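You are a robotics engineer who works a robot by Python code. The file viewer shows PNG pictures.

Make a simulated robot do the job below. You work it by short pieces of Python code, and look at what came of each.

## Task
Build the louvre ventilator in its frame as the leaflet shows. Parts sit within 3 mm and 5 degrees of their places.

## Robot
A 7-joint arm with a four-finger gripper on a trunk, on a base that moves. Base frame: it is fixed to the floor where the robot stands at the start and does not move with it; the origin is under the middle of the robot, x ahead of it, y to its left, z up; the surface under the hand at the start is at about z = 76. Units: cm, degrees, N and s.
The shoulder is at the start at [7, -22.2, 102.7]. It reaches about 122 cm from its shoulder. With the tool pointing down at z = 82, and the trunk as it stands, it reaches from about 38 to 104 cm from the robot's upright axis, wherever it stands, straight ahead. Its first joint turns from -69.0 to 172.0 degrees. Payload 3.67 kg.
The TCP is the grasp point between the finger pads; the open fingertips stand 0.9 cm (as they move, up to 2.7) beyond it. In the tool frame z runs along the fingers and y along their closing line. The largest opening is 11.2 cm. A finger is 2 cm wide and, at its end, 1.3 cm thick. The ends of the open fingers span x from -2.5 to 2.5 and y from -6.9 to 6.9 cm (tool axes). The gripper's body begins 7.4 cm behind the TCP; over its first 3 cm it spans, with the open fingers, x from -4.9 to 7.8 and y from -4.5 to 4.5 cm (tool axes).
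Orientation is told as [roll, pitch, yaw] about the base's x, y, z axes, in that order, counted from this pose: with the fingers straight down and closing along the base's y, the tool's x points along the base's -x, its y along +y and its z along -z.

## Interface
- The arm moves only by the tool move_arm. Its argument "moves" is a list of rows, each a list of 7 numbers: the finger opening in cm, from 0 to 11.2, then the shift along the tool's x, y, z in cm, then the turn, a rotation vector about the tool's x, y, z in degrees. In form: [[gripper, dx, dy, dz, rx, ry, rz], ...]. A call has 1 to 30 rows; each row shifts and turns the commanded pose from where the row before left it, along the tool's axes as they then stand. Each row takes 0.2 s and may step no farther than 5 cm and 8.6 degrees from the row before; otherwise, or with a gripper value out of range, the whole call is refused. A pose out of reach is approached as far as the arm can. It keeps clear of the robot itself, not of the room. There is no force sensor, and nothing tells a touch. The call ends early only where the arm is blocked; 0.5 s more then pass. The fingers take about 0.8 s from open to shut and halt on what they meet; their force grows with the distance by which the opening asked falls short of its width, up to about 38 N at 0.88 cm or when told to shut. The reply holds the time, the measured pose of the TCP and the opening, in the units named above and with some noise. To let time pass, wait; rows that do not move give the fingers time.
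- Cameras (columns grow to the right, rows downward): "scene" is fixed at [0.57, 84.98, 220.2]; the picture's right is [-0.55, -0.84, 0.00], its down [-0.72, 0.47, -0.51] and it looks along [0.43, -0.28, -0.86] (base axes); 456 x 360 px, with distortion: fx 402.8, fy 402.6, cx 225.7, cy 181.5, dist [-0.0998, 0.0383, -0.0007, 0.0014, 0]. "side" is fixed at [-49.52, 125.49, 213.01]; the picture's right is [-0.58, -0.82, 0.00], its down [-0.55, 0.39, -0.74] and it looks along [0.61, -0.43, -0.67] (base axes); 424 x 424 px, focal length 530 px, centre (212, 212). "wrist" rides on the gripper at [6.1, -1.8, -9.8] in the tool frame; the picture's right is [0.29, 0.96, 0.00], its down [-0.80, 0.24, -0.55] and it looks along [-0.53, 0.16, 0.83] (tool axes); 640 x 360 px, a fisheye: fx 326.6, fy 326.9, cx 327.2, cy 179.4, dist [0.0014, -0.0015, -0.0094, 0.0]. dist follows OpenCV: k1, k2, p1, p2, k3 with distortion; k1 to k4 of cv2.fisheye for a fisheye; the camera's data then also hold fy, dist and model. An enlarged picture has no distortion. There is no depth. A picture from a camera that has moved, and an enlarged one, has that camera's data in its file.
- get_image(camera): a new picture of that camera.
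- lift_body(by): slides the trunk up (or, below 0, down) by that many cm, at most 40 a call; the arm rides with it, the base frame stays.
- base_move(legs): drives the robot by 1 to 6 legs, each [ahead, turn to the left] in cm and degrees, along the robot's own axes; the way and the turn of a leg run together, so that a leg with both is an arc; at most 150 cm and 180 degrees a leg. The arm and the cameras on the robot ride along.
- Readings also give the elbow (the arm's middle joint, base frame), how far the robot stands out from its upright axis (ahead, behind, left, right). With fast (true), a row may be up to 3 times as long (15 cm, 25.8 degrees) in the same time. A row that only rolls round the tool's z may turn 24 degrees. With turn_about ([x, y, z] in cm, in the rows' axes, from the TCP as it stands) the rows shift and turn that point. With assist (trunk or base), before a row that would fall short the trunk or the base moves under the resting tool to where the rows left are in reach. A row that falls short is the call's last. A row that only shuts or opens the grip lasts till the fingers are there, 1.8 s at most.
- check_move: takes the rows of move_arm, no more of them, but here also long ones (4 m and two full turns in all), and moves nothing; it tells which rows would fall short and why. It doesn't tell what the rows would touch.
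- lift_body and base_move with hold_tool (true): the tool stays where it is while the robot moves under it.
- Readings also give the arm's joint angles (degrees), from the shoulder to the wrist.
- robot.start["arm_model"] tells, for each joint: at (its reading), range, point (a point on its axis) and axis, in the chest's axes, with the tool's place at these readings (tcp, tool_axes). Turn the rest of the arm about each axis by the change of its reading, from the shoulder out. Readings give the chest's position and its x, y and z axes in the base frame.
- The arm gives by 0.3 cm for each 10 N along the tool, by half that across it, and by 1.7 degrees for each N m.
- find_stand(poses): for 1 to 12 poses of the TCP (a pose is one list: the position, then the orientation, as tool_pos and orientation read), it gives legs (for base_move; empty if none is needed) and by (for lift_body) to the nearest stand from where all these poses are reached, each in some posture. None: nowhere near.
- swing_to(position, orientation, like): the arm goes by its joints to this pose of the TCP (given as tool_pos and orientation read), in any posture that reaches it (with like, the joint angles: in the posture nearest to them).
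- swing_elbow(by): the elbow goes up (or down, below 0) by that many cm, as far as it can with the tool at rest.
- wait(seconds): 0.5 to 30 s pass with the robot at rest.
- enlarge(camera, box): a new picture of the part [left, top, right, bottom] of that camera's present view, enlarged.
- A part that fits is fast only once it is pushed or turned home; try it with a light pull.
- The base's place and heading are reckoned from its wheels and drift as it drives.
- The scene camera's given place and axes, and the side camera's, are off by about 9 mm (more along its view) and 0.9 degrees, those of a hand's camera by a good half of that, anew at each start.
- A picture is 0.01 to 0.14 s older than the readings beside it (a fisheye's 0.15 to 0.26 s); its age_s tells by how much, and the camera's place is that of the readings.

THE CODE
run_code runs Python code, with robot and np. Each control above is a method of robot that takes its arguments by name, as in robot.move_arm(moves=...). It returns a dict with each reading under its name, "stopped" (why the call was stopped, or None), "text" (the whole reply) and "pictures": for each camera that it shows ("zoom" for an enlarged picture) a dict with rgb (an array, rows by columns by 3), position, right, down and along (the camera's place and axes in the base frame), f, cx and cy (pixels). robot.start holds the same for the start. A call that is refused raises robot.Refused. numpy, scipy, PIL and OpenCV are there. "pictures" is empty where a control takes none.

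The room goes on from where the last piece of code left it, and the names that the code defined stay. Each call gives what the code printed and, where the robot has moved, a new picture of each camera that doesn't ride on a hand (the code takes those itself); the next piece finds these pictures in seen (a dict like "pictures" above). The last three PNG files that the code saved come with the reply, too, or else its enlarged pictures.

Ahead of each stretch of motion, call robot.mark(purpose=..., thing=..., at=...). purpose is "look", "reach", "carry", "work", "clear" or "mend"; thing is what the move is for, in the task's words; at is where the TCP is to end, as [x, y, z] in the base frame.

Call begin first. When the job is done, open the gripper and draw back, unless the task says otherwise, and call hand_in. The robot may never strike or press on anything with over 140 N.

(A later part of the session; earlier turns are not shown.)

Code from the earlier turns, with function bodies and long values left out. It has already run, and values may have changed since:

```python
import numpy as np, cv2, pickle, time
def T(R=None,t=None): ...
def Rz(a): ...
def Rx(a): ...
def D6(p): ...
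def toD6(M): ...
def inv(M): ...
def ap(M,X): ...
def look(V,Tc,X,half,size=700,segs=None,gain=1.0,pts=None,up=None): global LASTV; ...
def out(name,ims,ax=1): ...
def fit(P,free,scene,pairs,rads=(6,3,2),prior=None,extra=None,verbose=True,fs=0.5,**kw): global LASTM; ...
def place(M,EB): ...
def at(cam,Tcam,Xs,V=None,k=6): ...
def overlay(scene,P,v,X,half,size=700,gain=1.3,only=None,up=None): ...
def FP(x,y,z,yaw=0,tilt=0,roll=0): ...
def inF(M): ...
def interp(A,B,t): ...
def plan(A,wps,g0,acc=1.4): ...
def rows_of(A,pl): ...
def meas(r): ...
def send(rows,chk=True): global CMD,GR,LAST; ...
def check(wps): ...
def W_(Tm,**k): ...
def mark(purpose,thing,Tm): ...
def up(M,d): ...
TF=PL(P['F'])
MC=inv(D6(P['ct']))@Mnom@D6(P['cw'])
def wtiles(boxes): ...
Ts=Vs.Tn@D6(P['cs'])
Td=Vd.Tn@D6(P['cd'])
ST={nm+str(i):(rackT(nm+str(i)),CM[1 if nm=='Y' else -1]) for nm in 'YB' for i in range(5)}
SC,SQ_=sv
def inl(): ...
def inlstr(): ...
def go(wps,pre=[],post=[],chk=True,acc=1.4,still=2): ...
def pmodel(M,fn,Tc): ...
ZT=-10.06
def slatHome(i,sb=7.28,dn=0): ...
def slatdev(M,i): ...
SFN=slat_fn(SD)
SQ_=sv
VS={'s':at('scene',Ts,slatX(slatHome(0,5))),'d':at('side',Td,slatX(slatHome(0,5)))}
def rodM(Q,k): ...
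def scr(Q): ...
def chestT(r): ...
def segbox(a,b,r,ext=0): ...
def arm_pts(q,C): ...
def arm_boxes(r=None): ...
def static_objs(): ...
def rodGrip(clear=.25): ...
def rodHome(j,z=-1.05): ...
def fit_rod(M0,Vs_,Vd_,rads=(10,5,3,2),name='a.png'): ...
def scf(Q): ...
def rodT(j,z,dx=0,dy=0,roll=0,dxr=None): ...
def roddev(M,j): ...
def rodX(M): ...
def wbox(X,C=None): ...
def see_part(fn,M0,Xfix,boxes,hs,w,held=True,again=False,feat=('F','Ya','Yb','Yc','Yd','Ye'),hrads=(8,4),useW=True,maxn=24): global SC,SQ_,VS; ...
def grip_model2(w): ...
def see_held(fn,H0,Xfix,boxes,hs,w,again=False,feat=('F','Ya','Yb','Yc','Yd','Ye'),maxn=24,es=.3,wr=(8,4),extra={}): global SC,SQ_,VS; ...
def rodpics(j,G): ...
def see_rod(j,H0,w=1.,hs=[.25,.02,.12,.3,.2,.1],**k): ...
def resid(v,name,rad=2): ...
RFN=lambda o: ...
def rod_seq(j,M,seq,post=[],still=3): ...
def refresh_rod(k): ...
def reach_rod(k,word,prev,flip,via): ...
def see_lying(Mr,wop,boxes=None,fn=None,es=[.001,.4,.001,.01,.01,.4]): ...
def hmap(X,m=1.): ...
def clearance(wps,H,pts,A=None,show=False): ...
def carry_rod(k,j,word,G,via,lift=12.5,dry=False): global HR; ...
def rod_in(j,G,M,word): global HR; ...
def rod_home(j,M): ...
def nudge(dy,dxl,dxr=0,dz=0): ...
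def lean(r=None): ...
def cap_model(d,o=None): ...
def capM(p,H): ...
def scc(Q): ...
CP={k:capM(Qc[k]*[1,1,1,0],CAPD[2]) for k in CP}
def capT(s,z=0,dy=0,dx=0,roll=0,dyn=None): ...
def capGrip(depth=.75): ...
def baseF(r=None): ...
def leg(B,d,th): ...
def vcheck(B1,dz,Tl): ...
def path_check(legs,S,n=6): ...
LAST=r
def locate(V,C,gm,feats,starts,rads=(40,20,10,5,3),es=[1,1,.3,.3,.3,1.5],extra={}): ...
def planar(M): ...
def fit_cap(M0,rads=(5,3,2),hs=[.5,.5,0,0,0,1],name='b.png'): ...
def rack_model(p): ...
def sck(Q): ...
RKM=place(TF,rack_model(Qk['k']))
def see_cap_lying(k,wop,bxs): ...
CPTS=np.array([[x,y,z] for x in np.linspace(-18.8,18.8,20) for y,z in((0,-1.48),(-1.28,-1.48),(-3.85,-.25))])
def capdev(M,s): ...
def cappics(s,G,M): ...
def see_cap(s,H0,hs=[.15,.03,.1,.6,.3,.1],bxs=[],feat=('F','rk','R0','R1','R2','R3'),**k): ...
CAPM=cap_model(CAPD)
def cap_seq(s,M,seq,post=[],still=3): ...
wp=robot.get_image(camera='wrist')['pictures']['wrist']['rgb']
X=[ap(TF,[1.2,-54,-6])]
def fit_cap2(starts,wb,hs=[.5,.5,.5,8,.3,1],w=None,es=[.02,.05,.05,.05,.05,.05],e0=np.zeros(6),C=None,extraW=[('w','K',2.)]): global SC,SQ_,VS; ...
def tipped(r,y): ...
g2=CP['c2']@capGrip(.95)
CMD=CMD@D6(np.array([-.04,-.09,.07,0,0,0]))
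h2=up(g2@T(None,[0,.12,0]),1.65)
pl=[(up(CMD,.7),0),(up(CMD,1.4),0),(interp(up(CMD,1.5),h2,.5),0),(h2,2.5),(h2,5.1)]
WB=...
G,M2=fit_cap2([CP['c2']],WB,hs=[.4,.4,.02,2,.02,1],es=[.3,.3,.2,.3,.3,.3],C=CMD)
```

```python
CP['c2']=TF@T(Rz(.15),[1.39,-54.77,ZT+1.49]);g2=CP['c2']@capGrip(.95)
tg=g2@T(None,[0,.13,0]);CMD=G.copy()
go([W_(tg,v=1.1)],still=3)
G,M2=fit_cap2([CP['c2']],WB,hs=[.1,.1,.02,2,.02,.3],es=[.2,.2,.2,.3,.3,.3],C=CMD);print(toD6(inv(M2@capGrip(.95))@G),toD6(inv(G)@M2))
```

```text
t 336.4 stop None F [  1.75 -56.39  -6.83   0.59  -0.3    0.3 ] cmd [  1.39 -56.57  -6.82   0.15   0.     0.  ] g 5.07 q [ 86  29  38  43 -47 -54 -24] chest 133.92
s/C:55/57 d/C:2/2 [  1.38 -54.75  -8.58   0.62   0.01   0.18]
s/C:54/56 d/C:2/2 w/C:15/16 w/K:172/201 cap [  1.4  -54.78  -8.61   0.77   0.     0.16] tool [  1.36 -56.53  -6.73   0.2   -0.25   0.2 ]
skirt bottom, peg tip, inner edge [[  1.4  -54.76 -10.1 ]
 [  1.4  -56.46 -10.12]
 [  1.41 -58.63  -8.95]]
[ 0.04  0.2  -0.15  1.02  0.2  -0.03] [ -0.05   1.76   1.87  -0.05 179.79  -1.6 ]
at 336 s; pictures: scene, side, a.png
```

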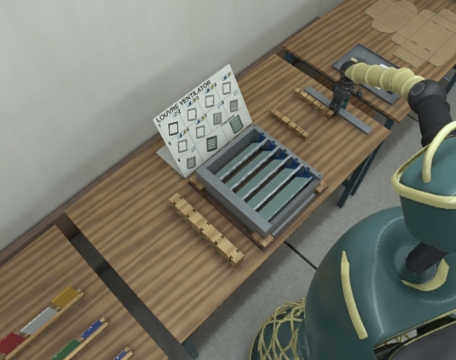

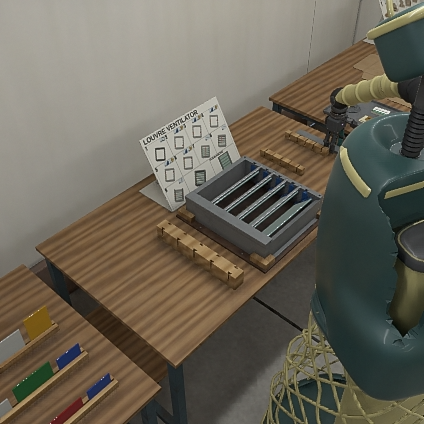

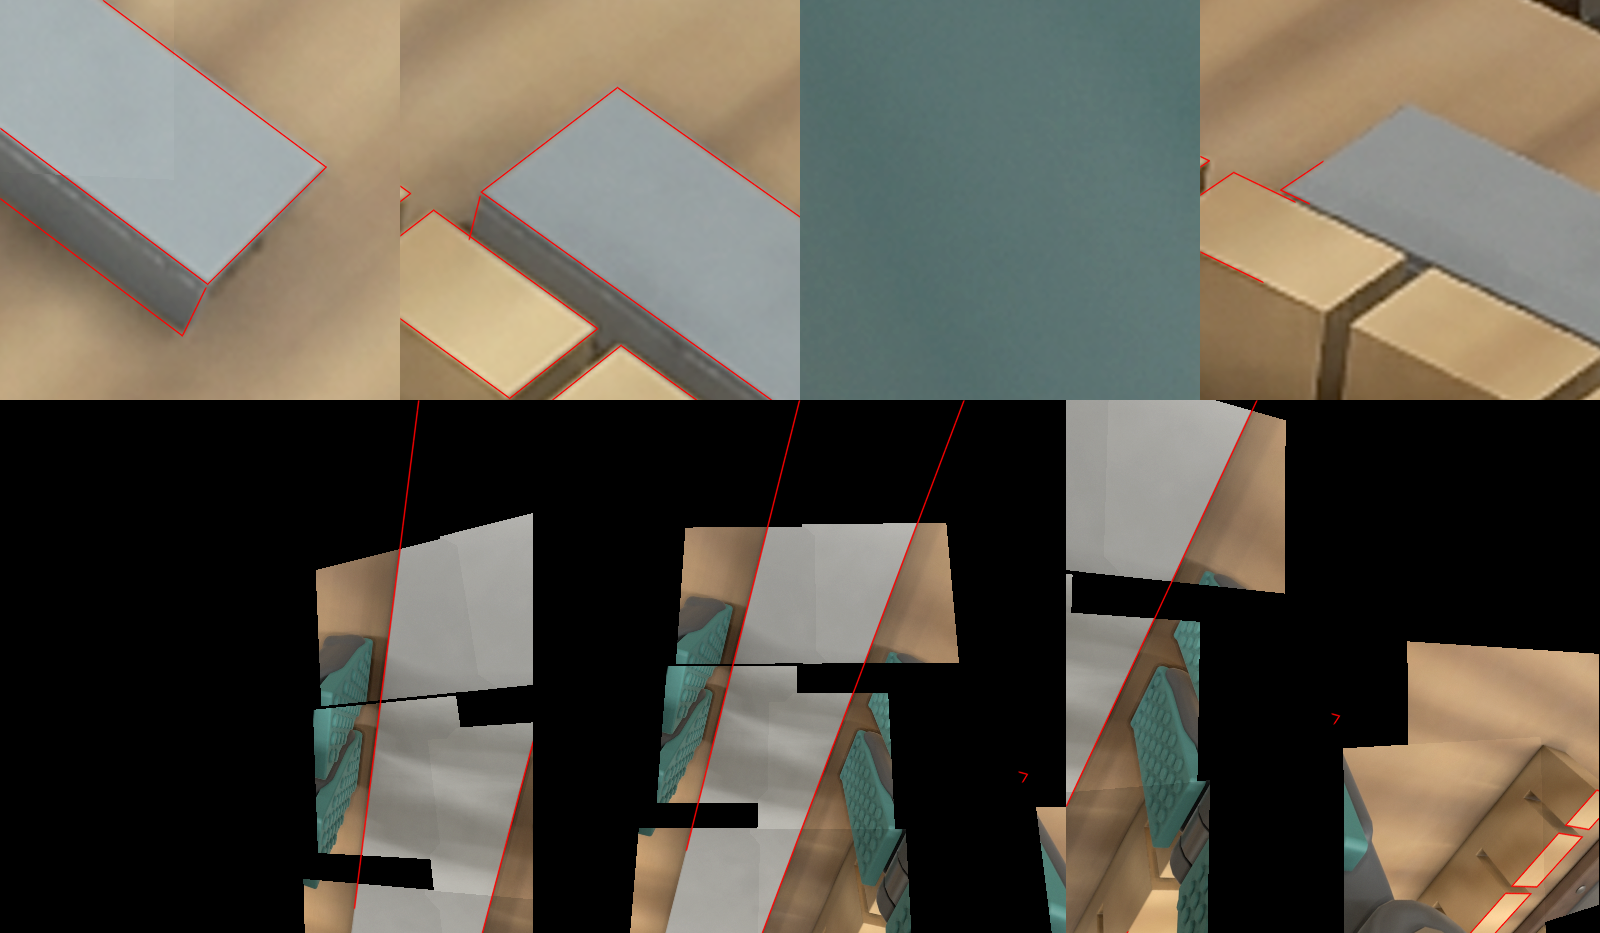

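```python
send([[4.55,0,-.06,.1,0,0,0],[0,0,0,0,0,0,0],[0,0,0,0,0,0,0]])
assert 3.6<LAST['gripper_width']<4.0
HC_=inv(capGrip(.92))@T(None,[.04,0,0]);hov=capT(-1,1.8,dy=.12,roll=4)@inv(HC_)
wps=[W_(up(CMD,13.5),r=4.5,v=3.6),W_(FP(.6,-36,6.6,-90),r=4.8,v=4.5),W_(up(hov,2.4),r=2.3,v=4.5),W_(hov,v=1.4)]
c=clearance(wps,HC_,CPTS);assert c.min()>.4
mark('carry','right cover strip',hov)
go(wps,still=3);lean()
wp=robot.get_image(camera='wrist')['pictures']['wrist']['rgb']
out('c.png',[cv2.resize(wp,None,fx=2,fy=2)])
```

```text
t 337.3 stop None F [  1.76 -56.37  -6.86   0.69  -0.     0.3 ] cmd [  1.39 -56.63  -6.92   0.15   0.     0.  ] g 3.84 q [ 86  29  38  42 -47 -54 -25] chest 133.93
t 344.4 stop None F [   0.23  -15.2     3.8  -179.81   -4.      0.19] cmd [  0.04 -15.31   3.82 180.    -4.     0.  ] g 3.84 q [119 -14   1  97   6 -21 162] chest 133.89
lean roll 0.01 pitch 0.02 out [81.6, 28.0, 30.0, 30.3] chest [-4.78, 40.41, 133.89]
at 344 s; pictures: scene, side, c.png
```

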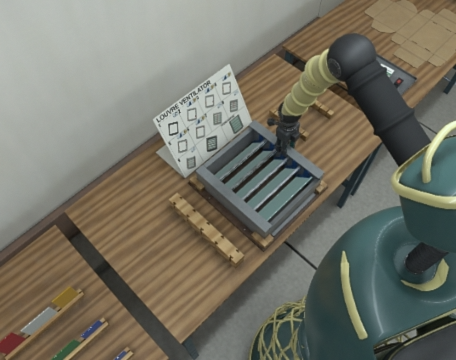

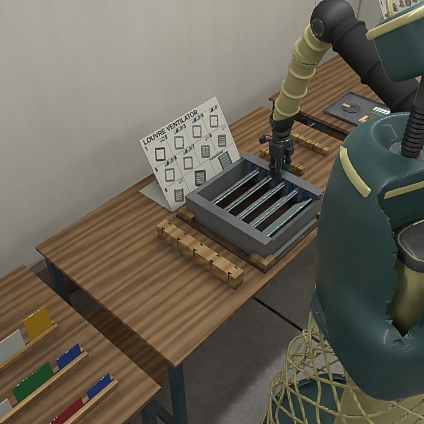

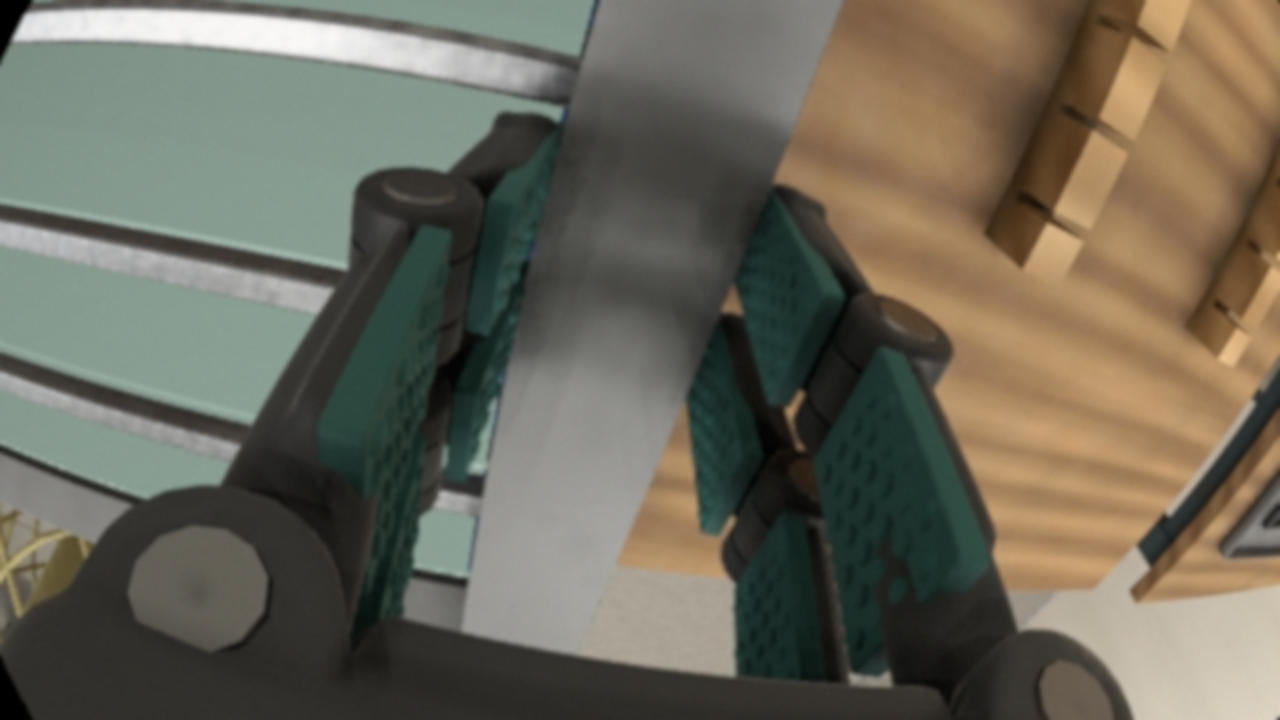

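```python
src=open('lib25.py').read().replace("for j in range(4)}\n","for j in range(4)};ex['K']=RKM\n");open('lib25.py','w').write(src);exec(src)
BXR=[[170,0,275,105],[60,0,165,105],[70,90,175,195],[10,160,115,265],[500,0,605,105],[485,55,590,160]]
FR=('F','K','R0','R1','R2','R3')
G,M=see_cap(-1,HC_,bxs=BXR,feat=FR);print(toD6(inv(G)@M))
```

```text
w/K:242/278 w/R0:14/16 w/R1:6/13 w/R2:14/17 s/Ps:54/55 d/Pd:55/56 w/Pw:10/19 sd [0.01 0.01 0.01 0.03 0.04 0.02]
tool [  0.12 -15.22   3.81 179.95  -4.03   0.2 ] e [ 0.08 -0.09  0.   -0.03 -0.2   0.04] h [-0.04 -0.02  0.03  0.12 -0.23  0.05]
dx 0.104 dy out (near,far) [0.011 0.011] peg tip z [0.754 0.492] roll 4.15
dx 0.106 dy out (near,far) [0.009 0.017] peg tip z [0.752 0.486] roll 4.15
[  0.     1.9    1.75   0.08 179.77  -0.19]
at 344 s; pictures: a.png
```

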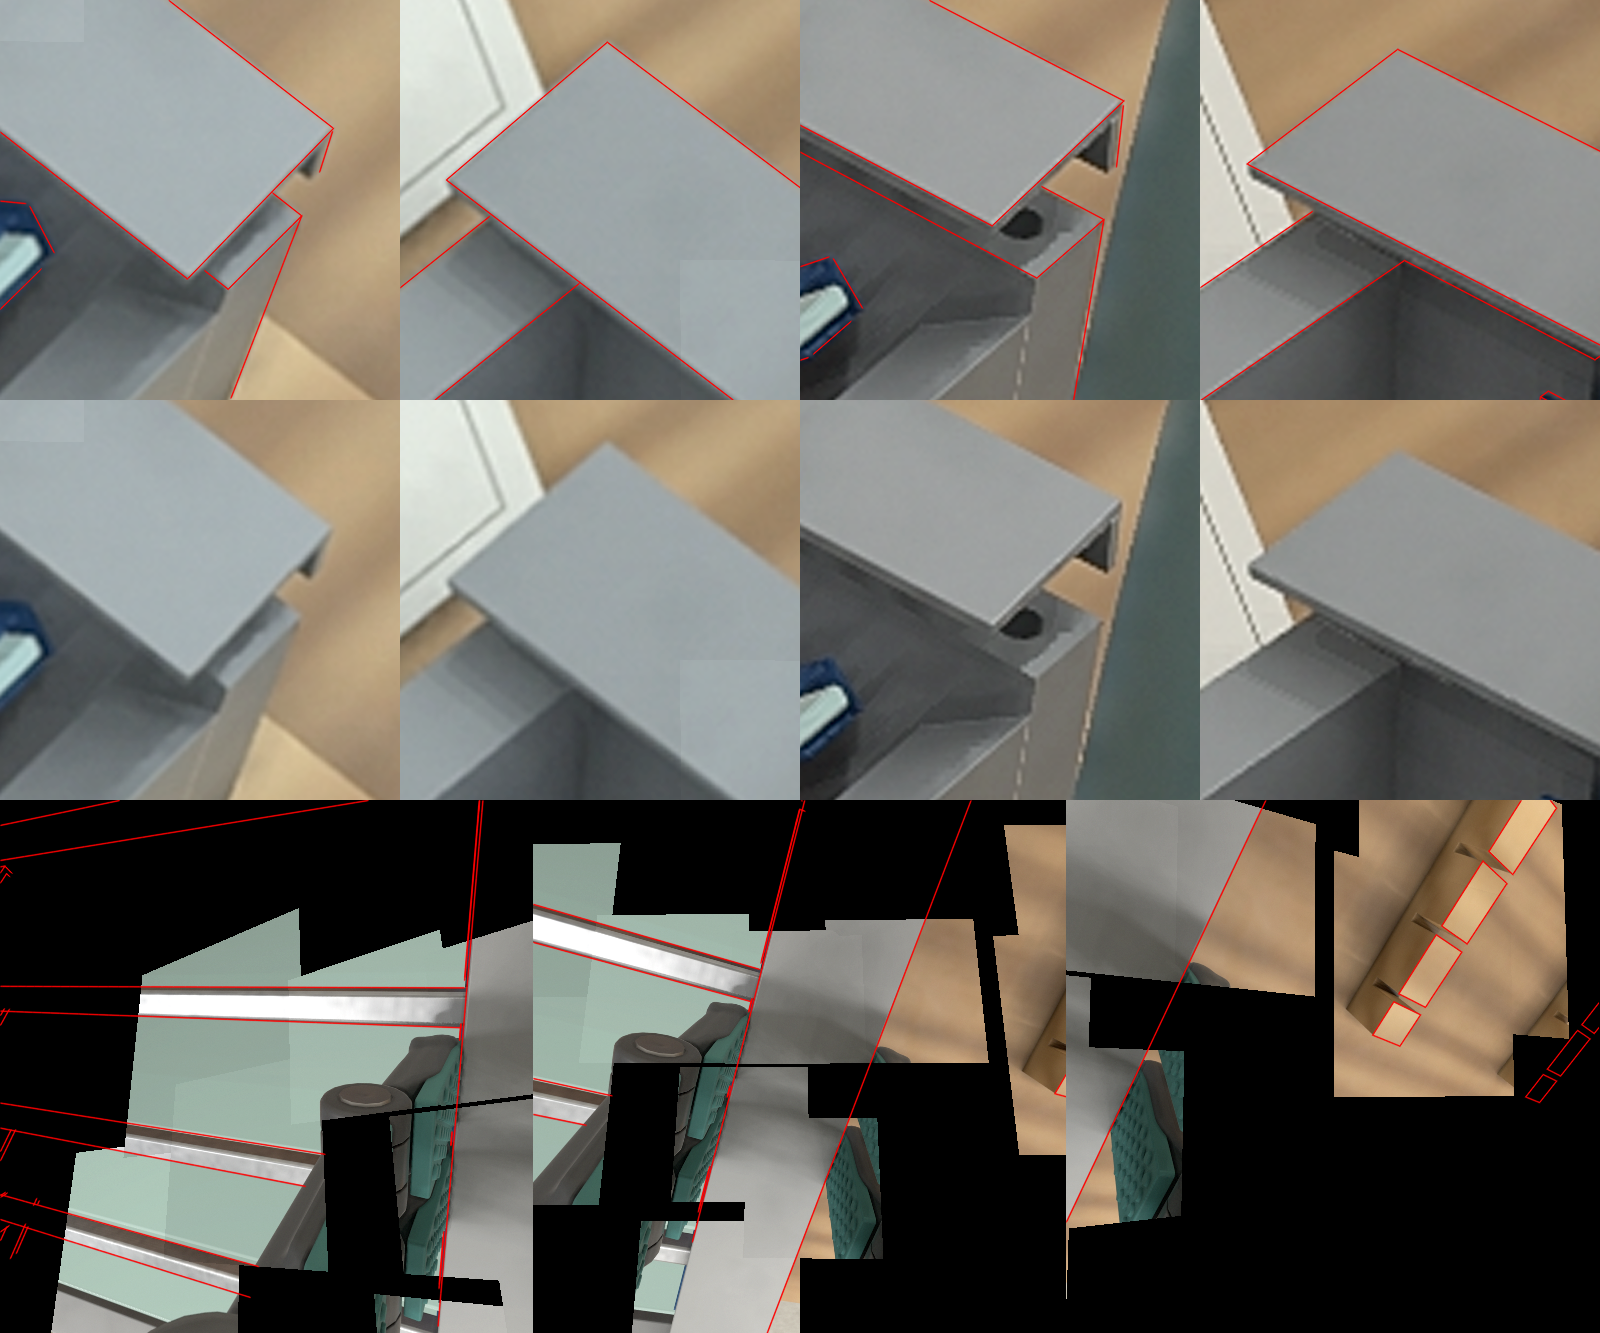

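```python
HC_=inv(G)@M
mark('work','right cover strip',capT(-1)@inv(HC_))
cap_seq(-1,M,[(1.62,.08,0,4),(1.32,.12,0,4),(1.1,.11,0,4),(.96,.03,0,3.7),(.82,-.04,0,3.2)])
G,M=see_cap(-1,HC_,hs=[.03,.03,.05,.6,.3,.1],bxs=BXR,feat=FR)
```

```text
t 346.1 stop None F [   0.08  -15.      2.92 -179.61   -3.3    -0.32] cmd [  -0.09  -15.31    2.83 -179.99   -3.05   -0.43] g 3.84 q [118 -14   1  97   7 -20 161] chest 133.89
w/K:229/269 w/R0:13/15 w/R1:7/14 w/R2:14/16 s/Ps:55/55 d/Pd:54/56 w/Pw:6/17 sd [0.01 0.01 0.01 0.03 0.04 0.02]
tool [   0.03  -15.23    2.9  -180.     -3.26   -0.36] e [ 0.13 -0.08 -0.07 -0.21 -0.07 -0.  ] h [ 0.02 -0.02  0.01  0.06 -0.07  0.03]
dx 0.027 dy out (near,far) [-0.014 -0.049] peg tip z [-0.322 -0.289] roll 3.44
dx 0.025 dy out (near,far) [-0.017 -0.061] peg tip z [-0.317 -0.282] roll 3.45
at 346 s; pictures: scene, side, a.png
```

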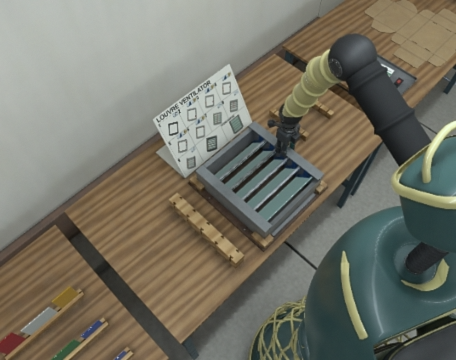

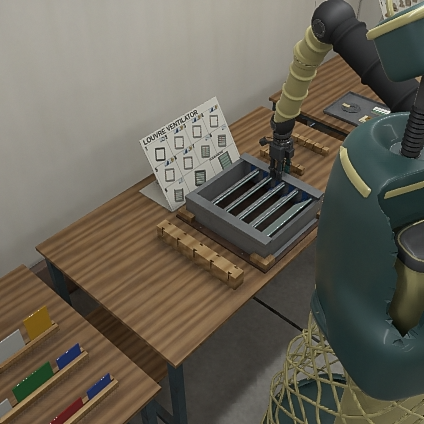

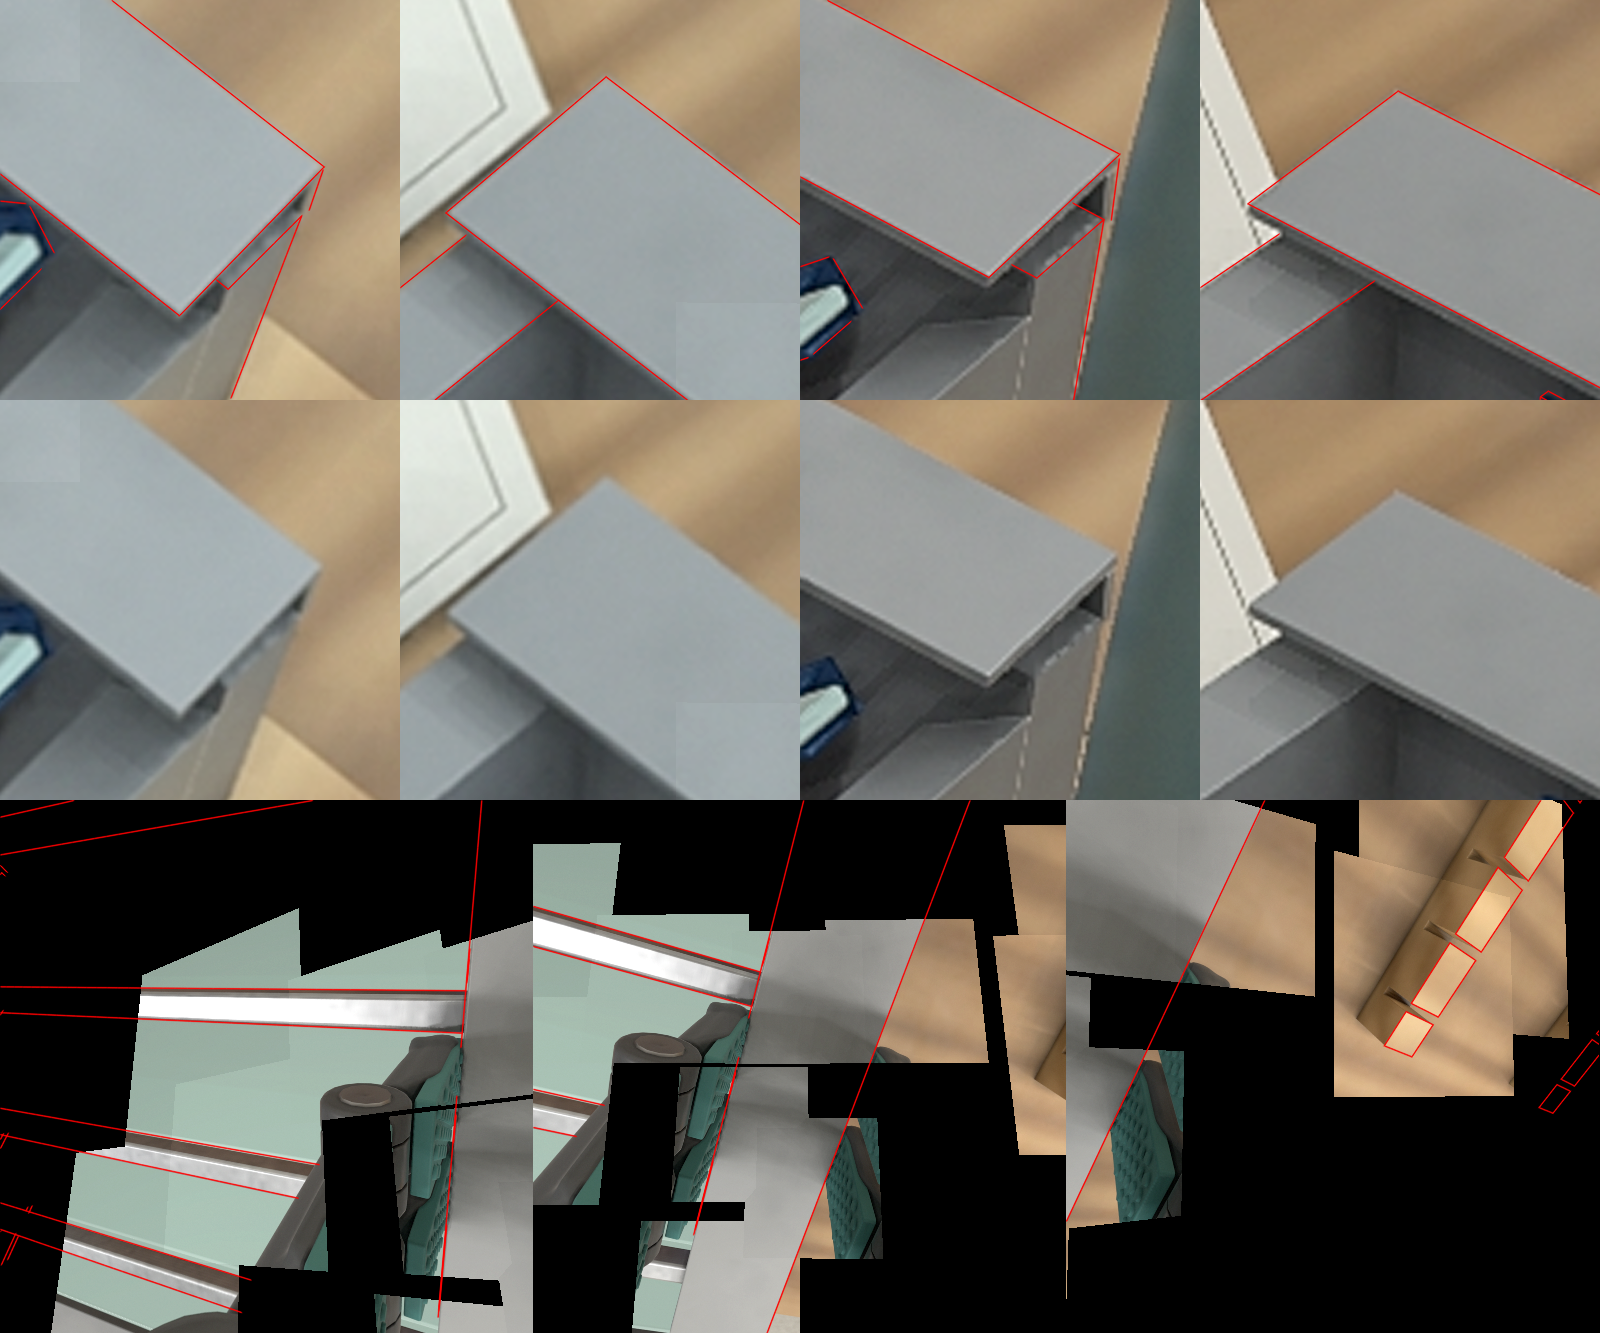

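```python
K=cap_seq(-1,M,[(.62,0,0,1.8),(.3,0.01,0,.5),(0,0.01,0,0),(-.4,0.01,0,0),(-.8,0.01,0,0),(-1.1,0.01,0,0)])
C0=CMD.copy();Cseat=up(CMD,1.1);CMD=Cseat
try: G,M=see_cap(-1,HC_,hs=[.05,.03,.1,.8,.3,.1],bxs=BXR,feat=FR)
finally: CMD=C0
```

```text
t 348.0 stop None F [   0.08  -15.27    1.95 -179.61    0.2    -0.4 ] cmd [ -0.11 -15.55   0.87 179.91   0.4   -0.37] g 3.84 q [117 -10   2  96   8 -21 157] chest 133.7
w/K:214/252 w/R0:15/15 w/R1:9/14 w/R2:12/16 s/Ps:54/54 d/Pd:55/56 w/Pw:10/15 sd [0.01 0.01 0.01 0.03 0.05 0.02]
tool [   0.    -15.4     2.02 -179.95    0.2    -0.34] e [ 0.11 -0.15 -0.06 -0.2  -0.03 -0.14] h [ 0.01 -0.01  0.04 -0.23 -0.06 -0.03]
dx 0.004 dy out (near,far) [-0.035 -0.084] peg tip z [-1.194 -1.16 ] roll -0.29
dx 0.002 dy out (near,far) [-0.04  -0.087] peg tip z [-1.189 -1.158] roll -0.31
at 348 s; pictures: scene, side, a.png
```

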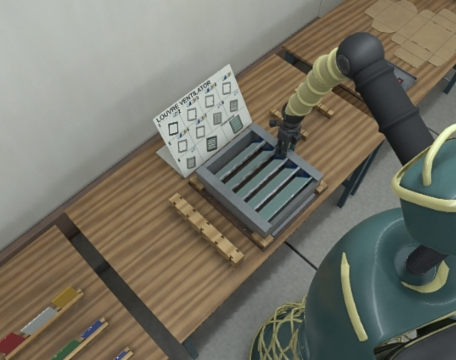

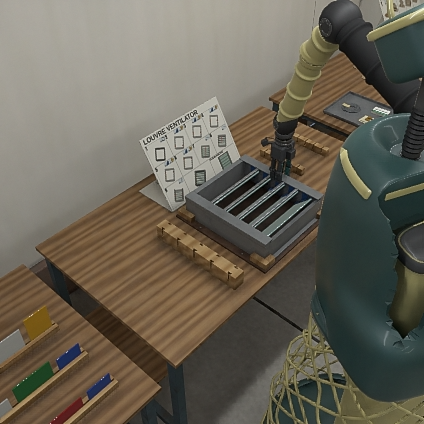

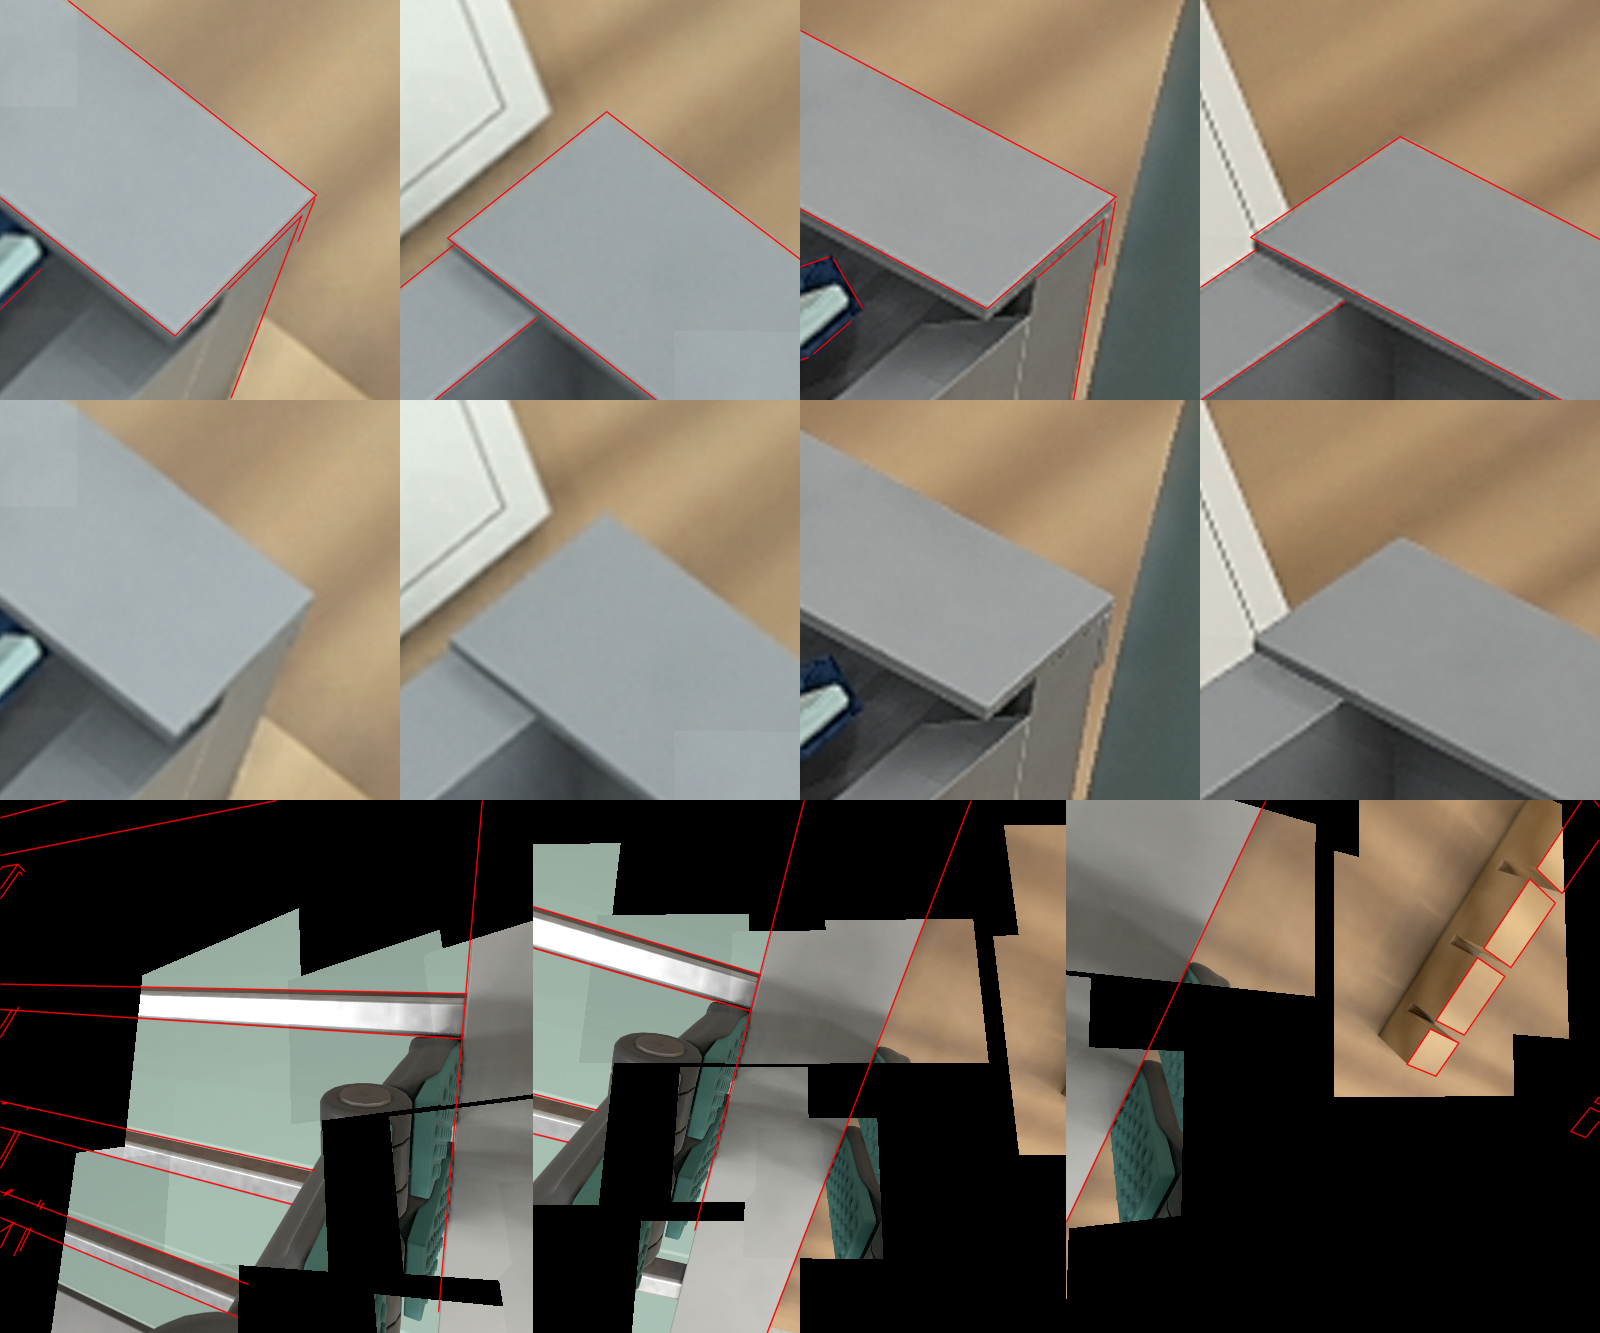

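```python
E=FP(-6,-19,20,-172)
wps=[W_(up(Cseat,6),r=4,v=3),W_(E,g=11.,v=4)]
c=check(wps);print(c);assert 'every row' in c
mark('clear','right cover strip',E)
A=up(Cseat,-.1)
send(rows_of(CMD,[(up(Cseat,-.6),0),(A,0)])+[[0,0,0,0,0,0,0],[5.,0,0,0,0,0,0]]+rows_of(A,plan(A,wps,5.))+[[11.,0,0,0,0,0,0]]*2);lean()
ST.pop('capL',None)
for s,n in((1,'b.png'),(-1,'c.png')):
    Mx=fit_cap(capT(s),hs=[.2,.2,.2,1,.5,.5],rads=(3,2),name=n);capdev(Mx,s)
Xf=[ap(TF,[x,y,0]) for x in(-15,0,15) for y in(-15,0,15)]
VFs=at('scene',Ts,Xf);VFd=at('side',Td,Xf)
out('a.png',[np.hstack([look(V,Tc,ap(TF,[0,0,-2]),26,800,gain=1.2) for V,Tc in((VFs,Ts),(VFd,Td))])],0)
```

```text
every row is in reach
t 351.3 stop None F [  -5.78  -18.78   20.04 -171.81   -0.06    0.4 ] cmd [  -6.  -19.   20. -172.    0.    0.] g 10.77 q [136  -5   2 108   5 -28 148] chest 133.87
lean roll 0.02 pitch 0.01 out [77.4, 28.0, 30.0, 30.0] chest [-4.83, 40.53, 133.87]
s/C:50/66 d/C:65/68 [-0.06 17.33  0.31  0.45 -0.05  0.1 ]
dx -0.058 dy out (near,far) [-0.033  0.028] peg tip z [-1.207 -1.174] roll 0.45
s/C:47/47 d/C:45/46 [   0.01  -17.3     0.29    0.03    0.41 -179.92]
dx 0.006 dy out (near,far) [-0.019 -0.067] peg tip z [-1.202 -1.188] roll -0.26
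at 351 s; pictures: scene, side, b.png, c.png, a.png
```

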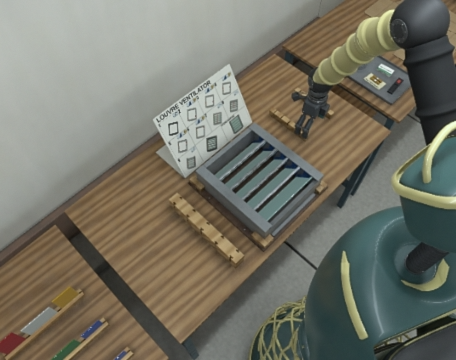

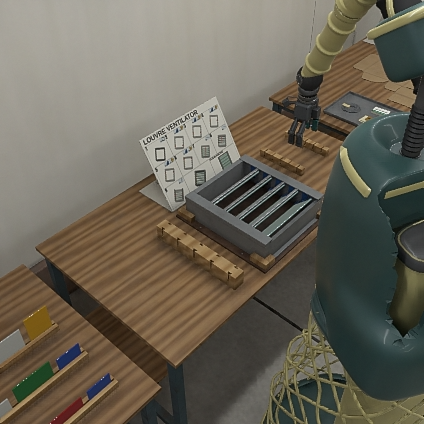

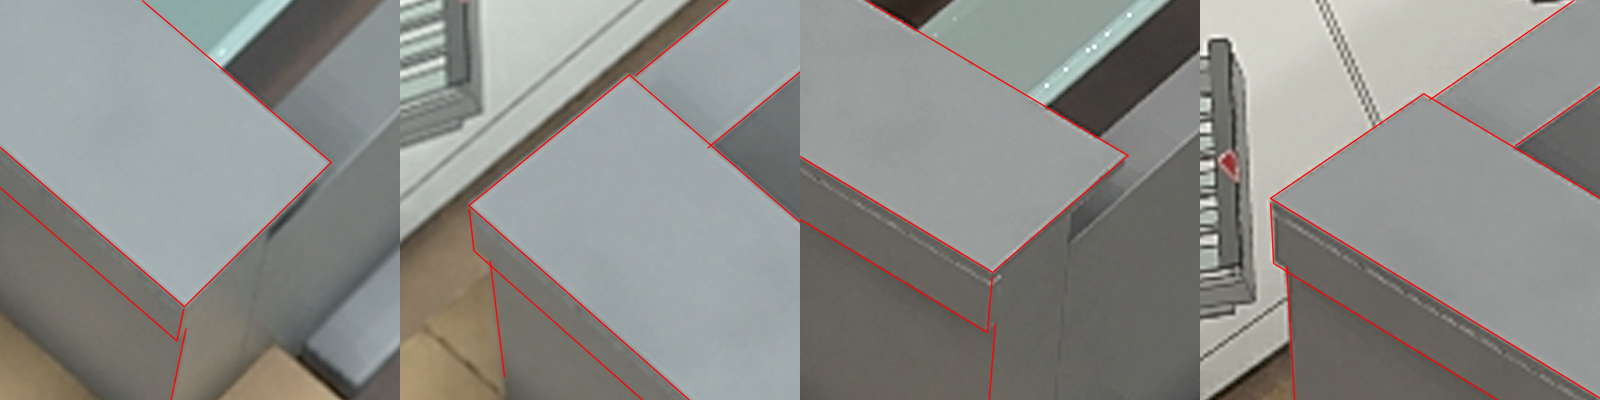

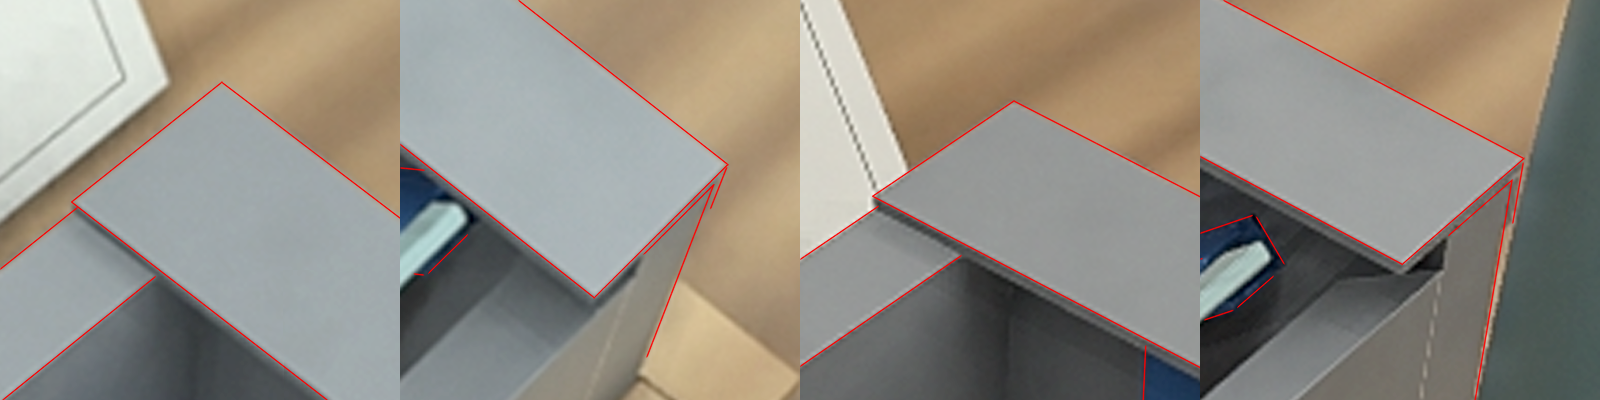

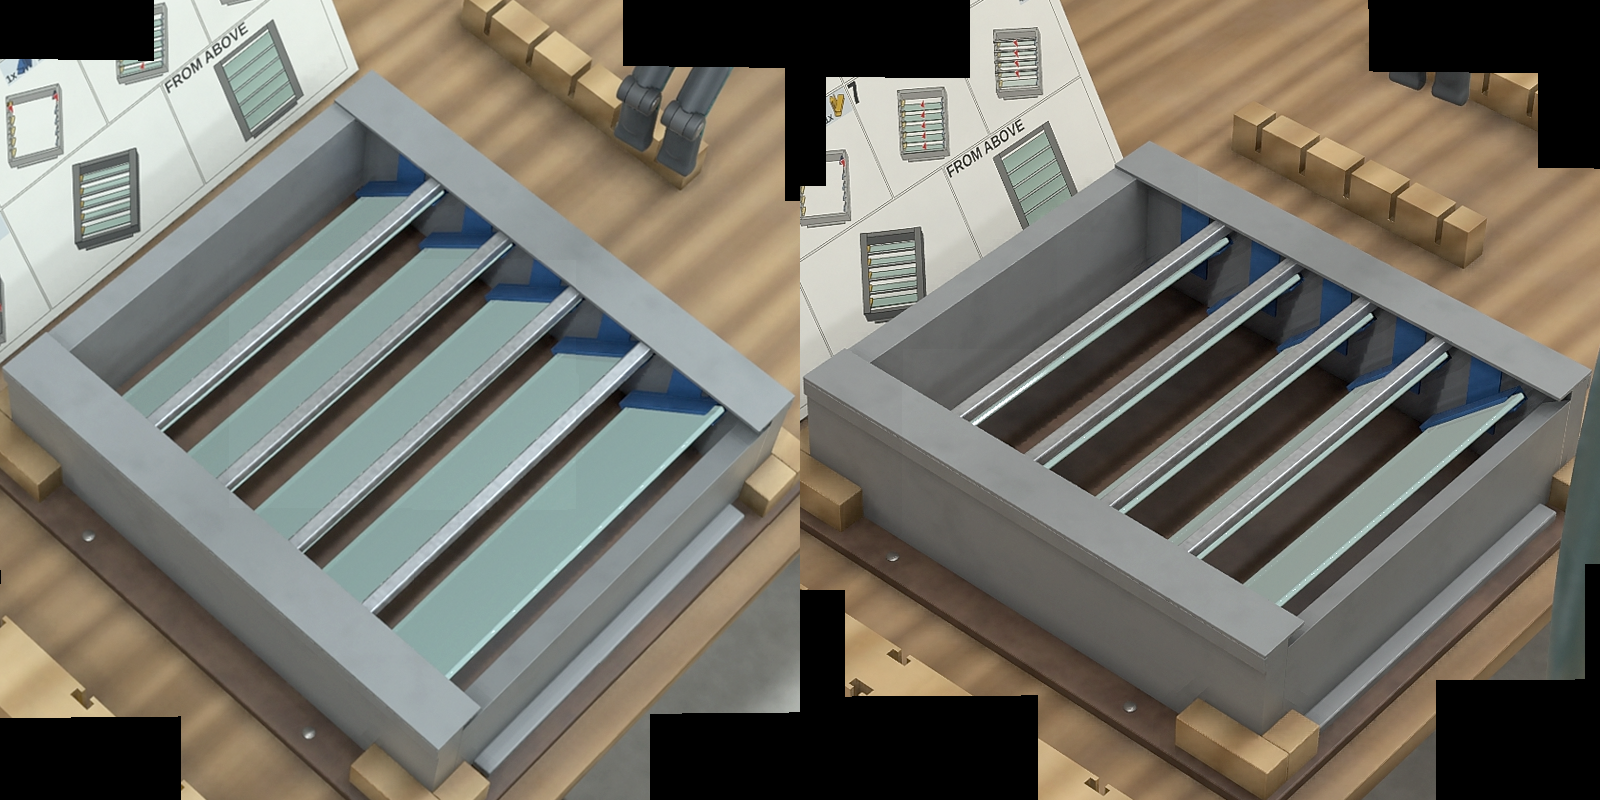

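```python
ST['capL']=(capT(1),CAPM);ST['capR']=(capT(-1),CAPM);so=static_objs()
CK=[k for k in ST if len(k)==2 and k[0]=='B']
def scf(Q):
    cams={'s':(VFs,Ts),'d':(VFd,Td)};o=dict(so)
    for i in range(5):
        o.pop('slat%d'%i)
        for v in cams: o['S%d@%s'%(i,v)]=pmodel(slatHome(i,7.3)@D6(Q['h%d'%i]),SFN,cams[v][1])
    for j in range(4):
        o.pop('rod%d'%j)
        for v in cams: o['R%d@%s'%(j,v)]=pmodel(rodHome(j)@D6(Q['r%d'%j]),RFN,cams[v][1])
    for k in CK: o[k]=place(ST[k][0]@D6(Q[k]),ST[k][1])
    return cams,o
Q0={**{'h%d'%i:np.zeros(6) for i in range(5)},**{'r%d'%j:np.zeros(6) for j in range(4)},**{k:np.zeros(6) for k in CK}}
fr={**{'h%d'%i:[0,.03,.3,0,.2,0] for i in range(5)},**{'r%d'%j:[0,0,.3,0,.3,0] for j in range(4)},**{k:[0,0,.3,0,0,0] for k in CK}}
Qf=fit(Q0,fr,scf,[(v,'S%d@%s'%(i,v),.5) for v in 'sd' for i in range(5)]+[('d','R%d@d'%j,.5) for j in range(4)]+[(v,k,.7) for v in 'sd' for k in CK],rads=(3,2),spacing=6,al=2,endm=1,maxn=20,verbose=False)
print(inlstr())
for i in range(5): slatdev(slatHome(i,7.3)@D6(Qf['h%d'%i]),i)
for j in range(4): roddev(rodHome(j)@D6(Qf['r%d'%j]),j)
print({k:round(float((inv(TF)@ST[k][0]@D6(Qf[k]))[2,3]),2) for k in CK})
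Vw3=wtiles([[x,y,x+130,y+130] for x in(0,110,220) for y in(0,115)])
G,sc_,Q_=locate(Vw3,CMD,grip_model2(10.8),['capL','capR','Ya','Yb','Yc','Yd','Ye','F'],[np.zeros(6),toD6(inv(CMD)@meas(LAST))],rads=(20,10,5,3),es=[.4,.4,.3,.3,.3,.4])
s0=robot.start['pictures'];now={c:robot.get_image(camera=c)['pictures'][c]['rgb'] for c in('scene','side')}
out('a.png',[np.hstack([cv2.resize(x,(760,600)) for x in(s0['scene']['rgb'],now['scene'])]),np.hstack([overlay(sc_,Q_,'w',ap(TF,[0,13,-4]),18,760),look(Vw3,G@MC,ap(TF,[0,13,-4]),18,760)])],0)
```

```text
s/S0@s:108/108 s/S1@s:107/107 s/S2@s:106/106 s/S3@s:105/105 s/S4@s:104/104 d/S0@d:94/94 d/S1@d:94/94 d/S2@d:93/93 d/S3@d:93/93 d/S4@d:52/53 d/R0@d:27/34 d/R1@d:32/34 d/R2@d:34/34 d/R3@d:33/34 s/Ba:37/43 s/Bb:35/39 s/Bc:34/38 s/Bd:32/35 s/Be:29/34 d/Ba:61/67 d/Bb:42/48 d/Bc:37/44 d/Bd:34/41 d/Be:25/31
s(L,M,R) [7.332 7.35  7.367] n [-0.016 -0.016 -0.016] y 0.005 tilt 0.00
s(L,M,R) [7.228 7.222 7.217] n [0.01 0.01 0.01] y -0.002 tilt 0.00
s(L,M,R) [7.161 7.196 7.231] n [-0.024 -0.024 -0.024] y 0.011 tilt -0.00
s(L,M,R) [7.19  7.217 7.245] n [-0. -0. -0.] y 0.008 tilt -0.00
s(L,M,R) [7.26 7.24 7.22] n [0.007 0.007 0.007] y -0.006 tilt 0.00
dx(L,M,R) [0. 0. 0.] z bottom [-1.101 -1.051 -1.002] dy -0.000 roll 0.00
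dx(L,M,R) [0. 0. 0.] z bottom [-1.037 -1.05  -1.063] dy -0.000 roll -0.00
dx(L,M,R) [-0. -0. -0.] z bottom [-1.023 -1.013 -1.002] dy 0.000 roll 0.00
dx(L,M,R) [ 0. -0. -0.] z bottom [-1.018 -1.    -0.983] dy 0.000 roll 0.00
{'Ba': -1.01, 'Bb': -1.02, 'Bc': -1.05, 'Bd': -1.04, 'Be': -1.05}
148 [ 0.26 -0.12 -0.11 -0.28 -0.26  0.16]
148 [ 0.25 -0.12 -0.11 -0.29 -0.24  0.16]
w/capL:7/23 w/capR:18/27 w/Ya:34/37 w/Yb:31/44 w/Yc:46/56 w/Yd:12/41 [0.08 0.04 0.07 0.12 0.1  0.08]
at 351 s; pictures: a.png
```

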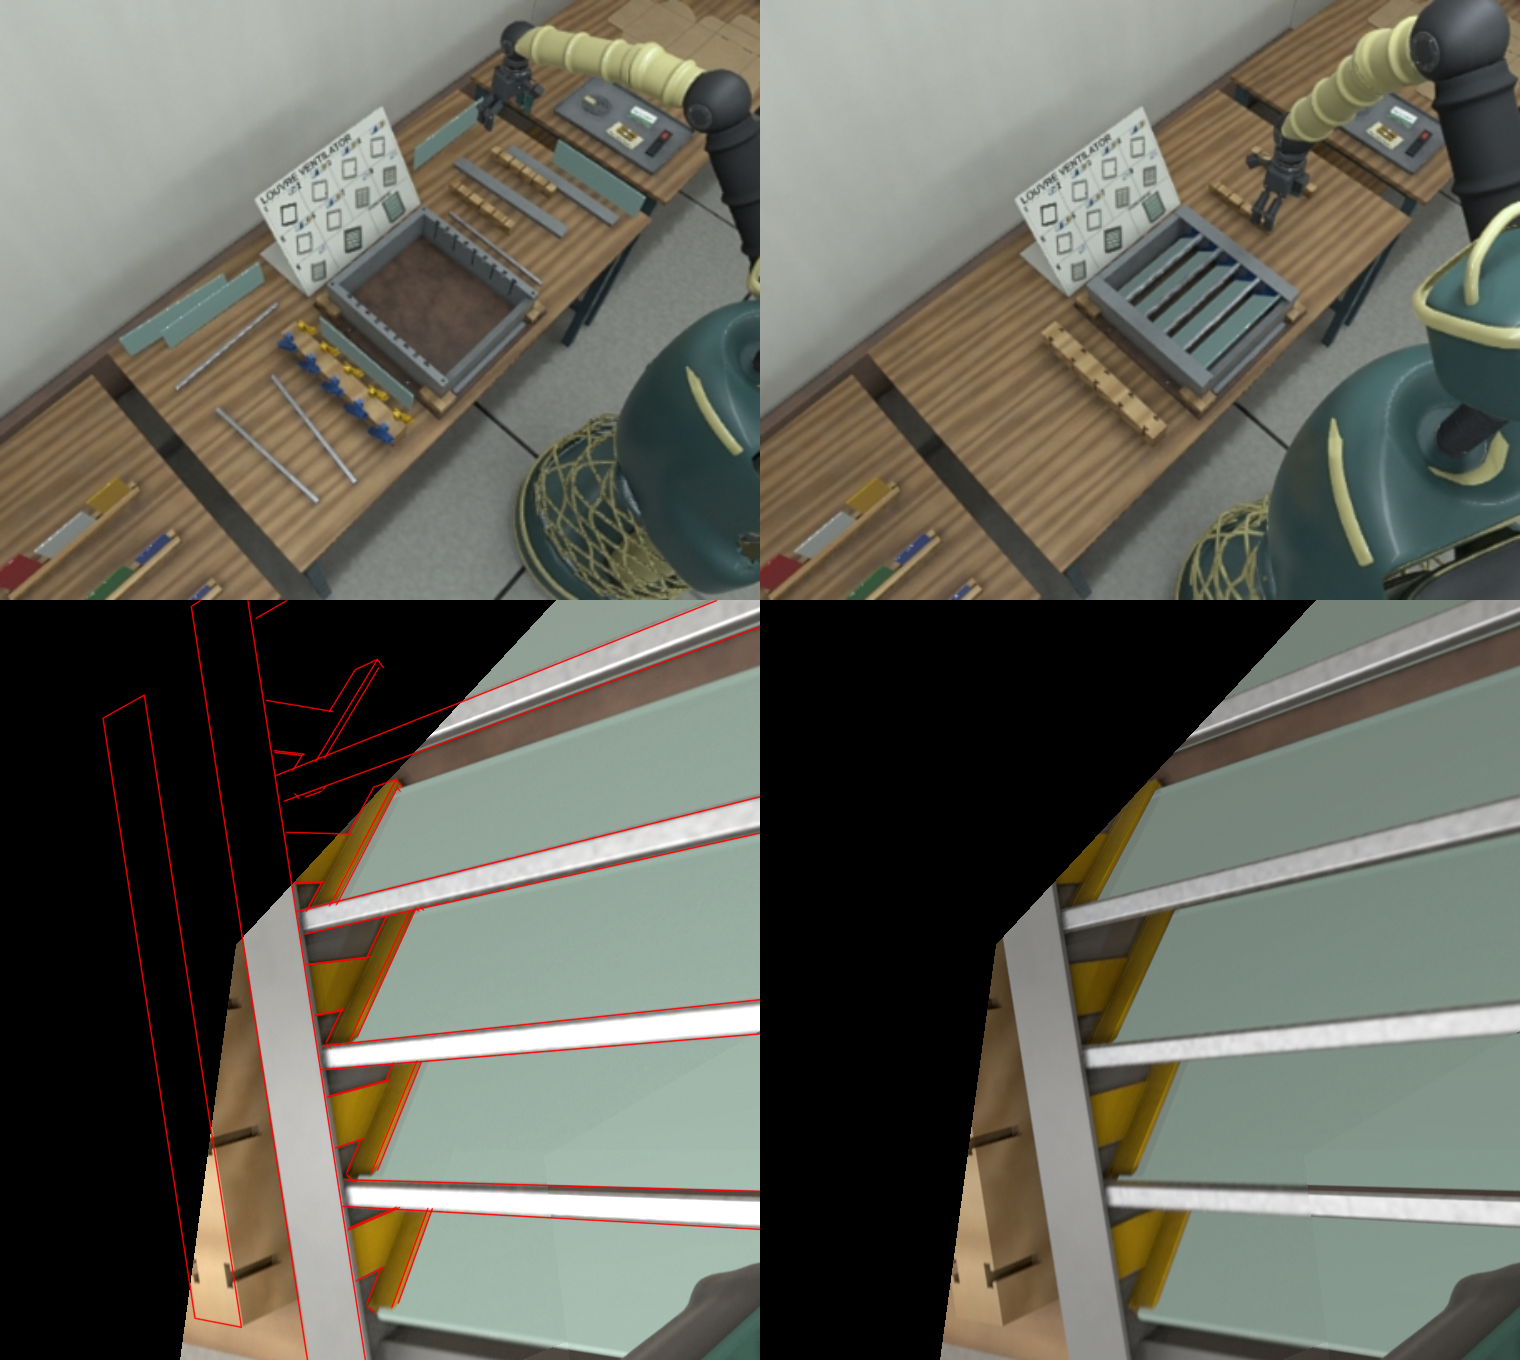

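Request:
hand_in()

```text
Handed in.
```

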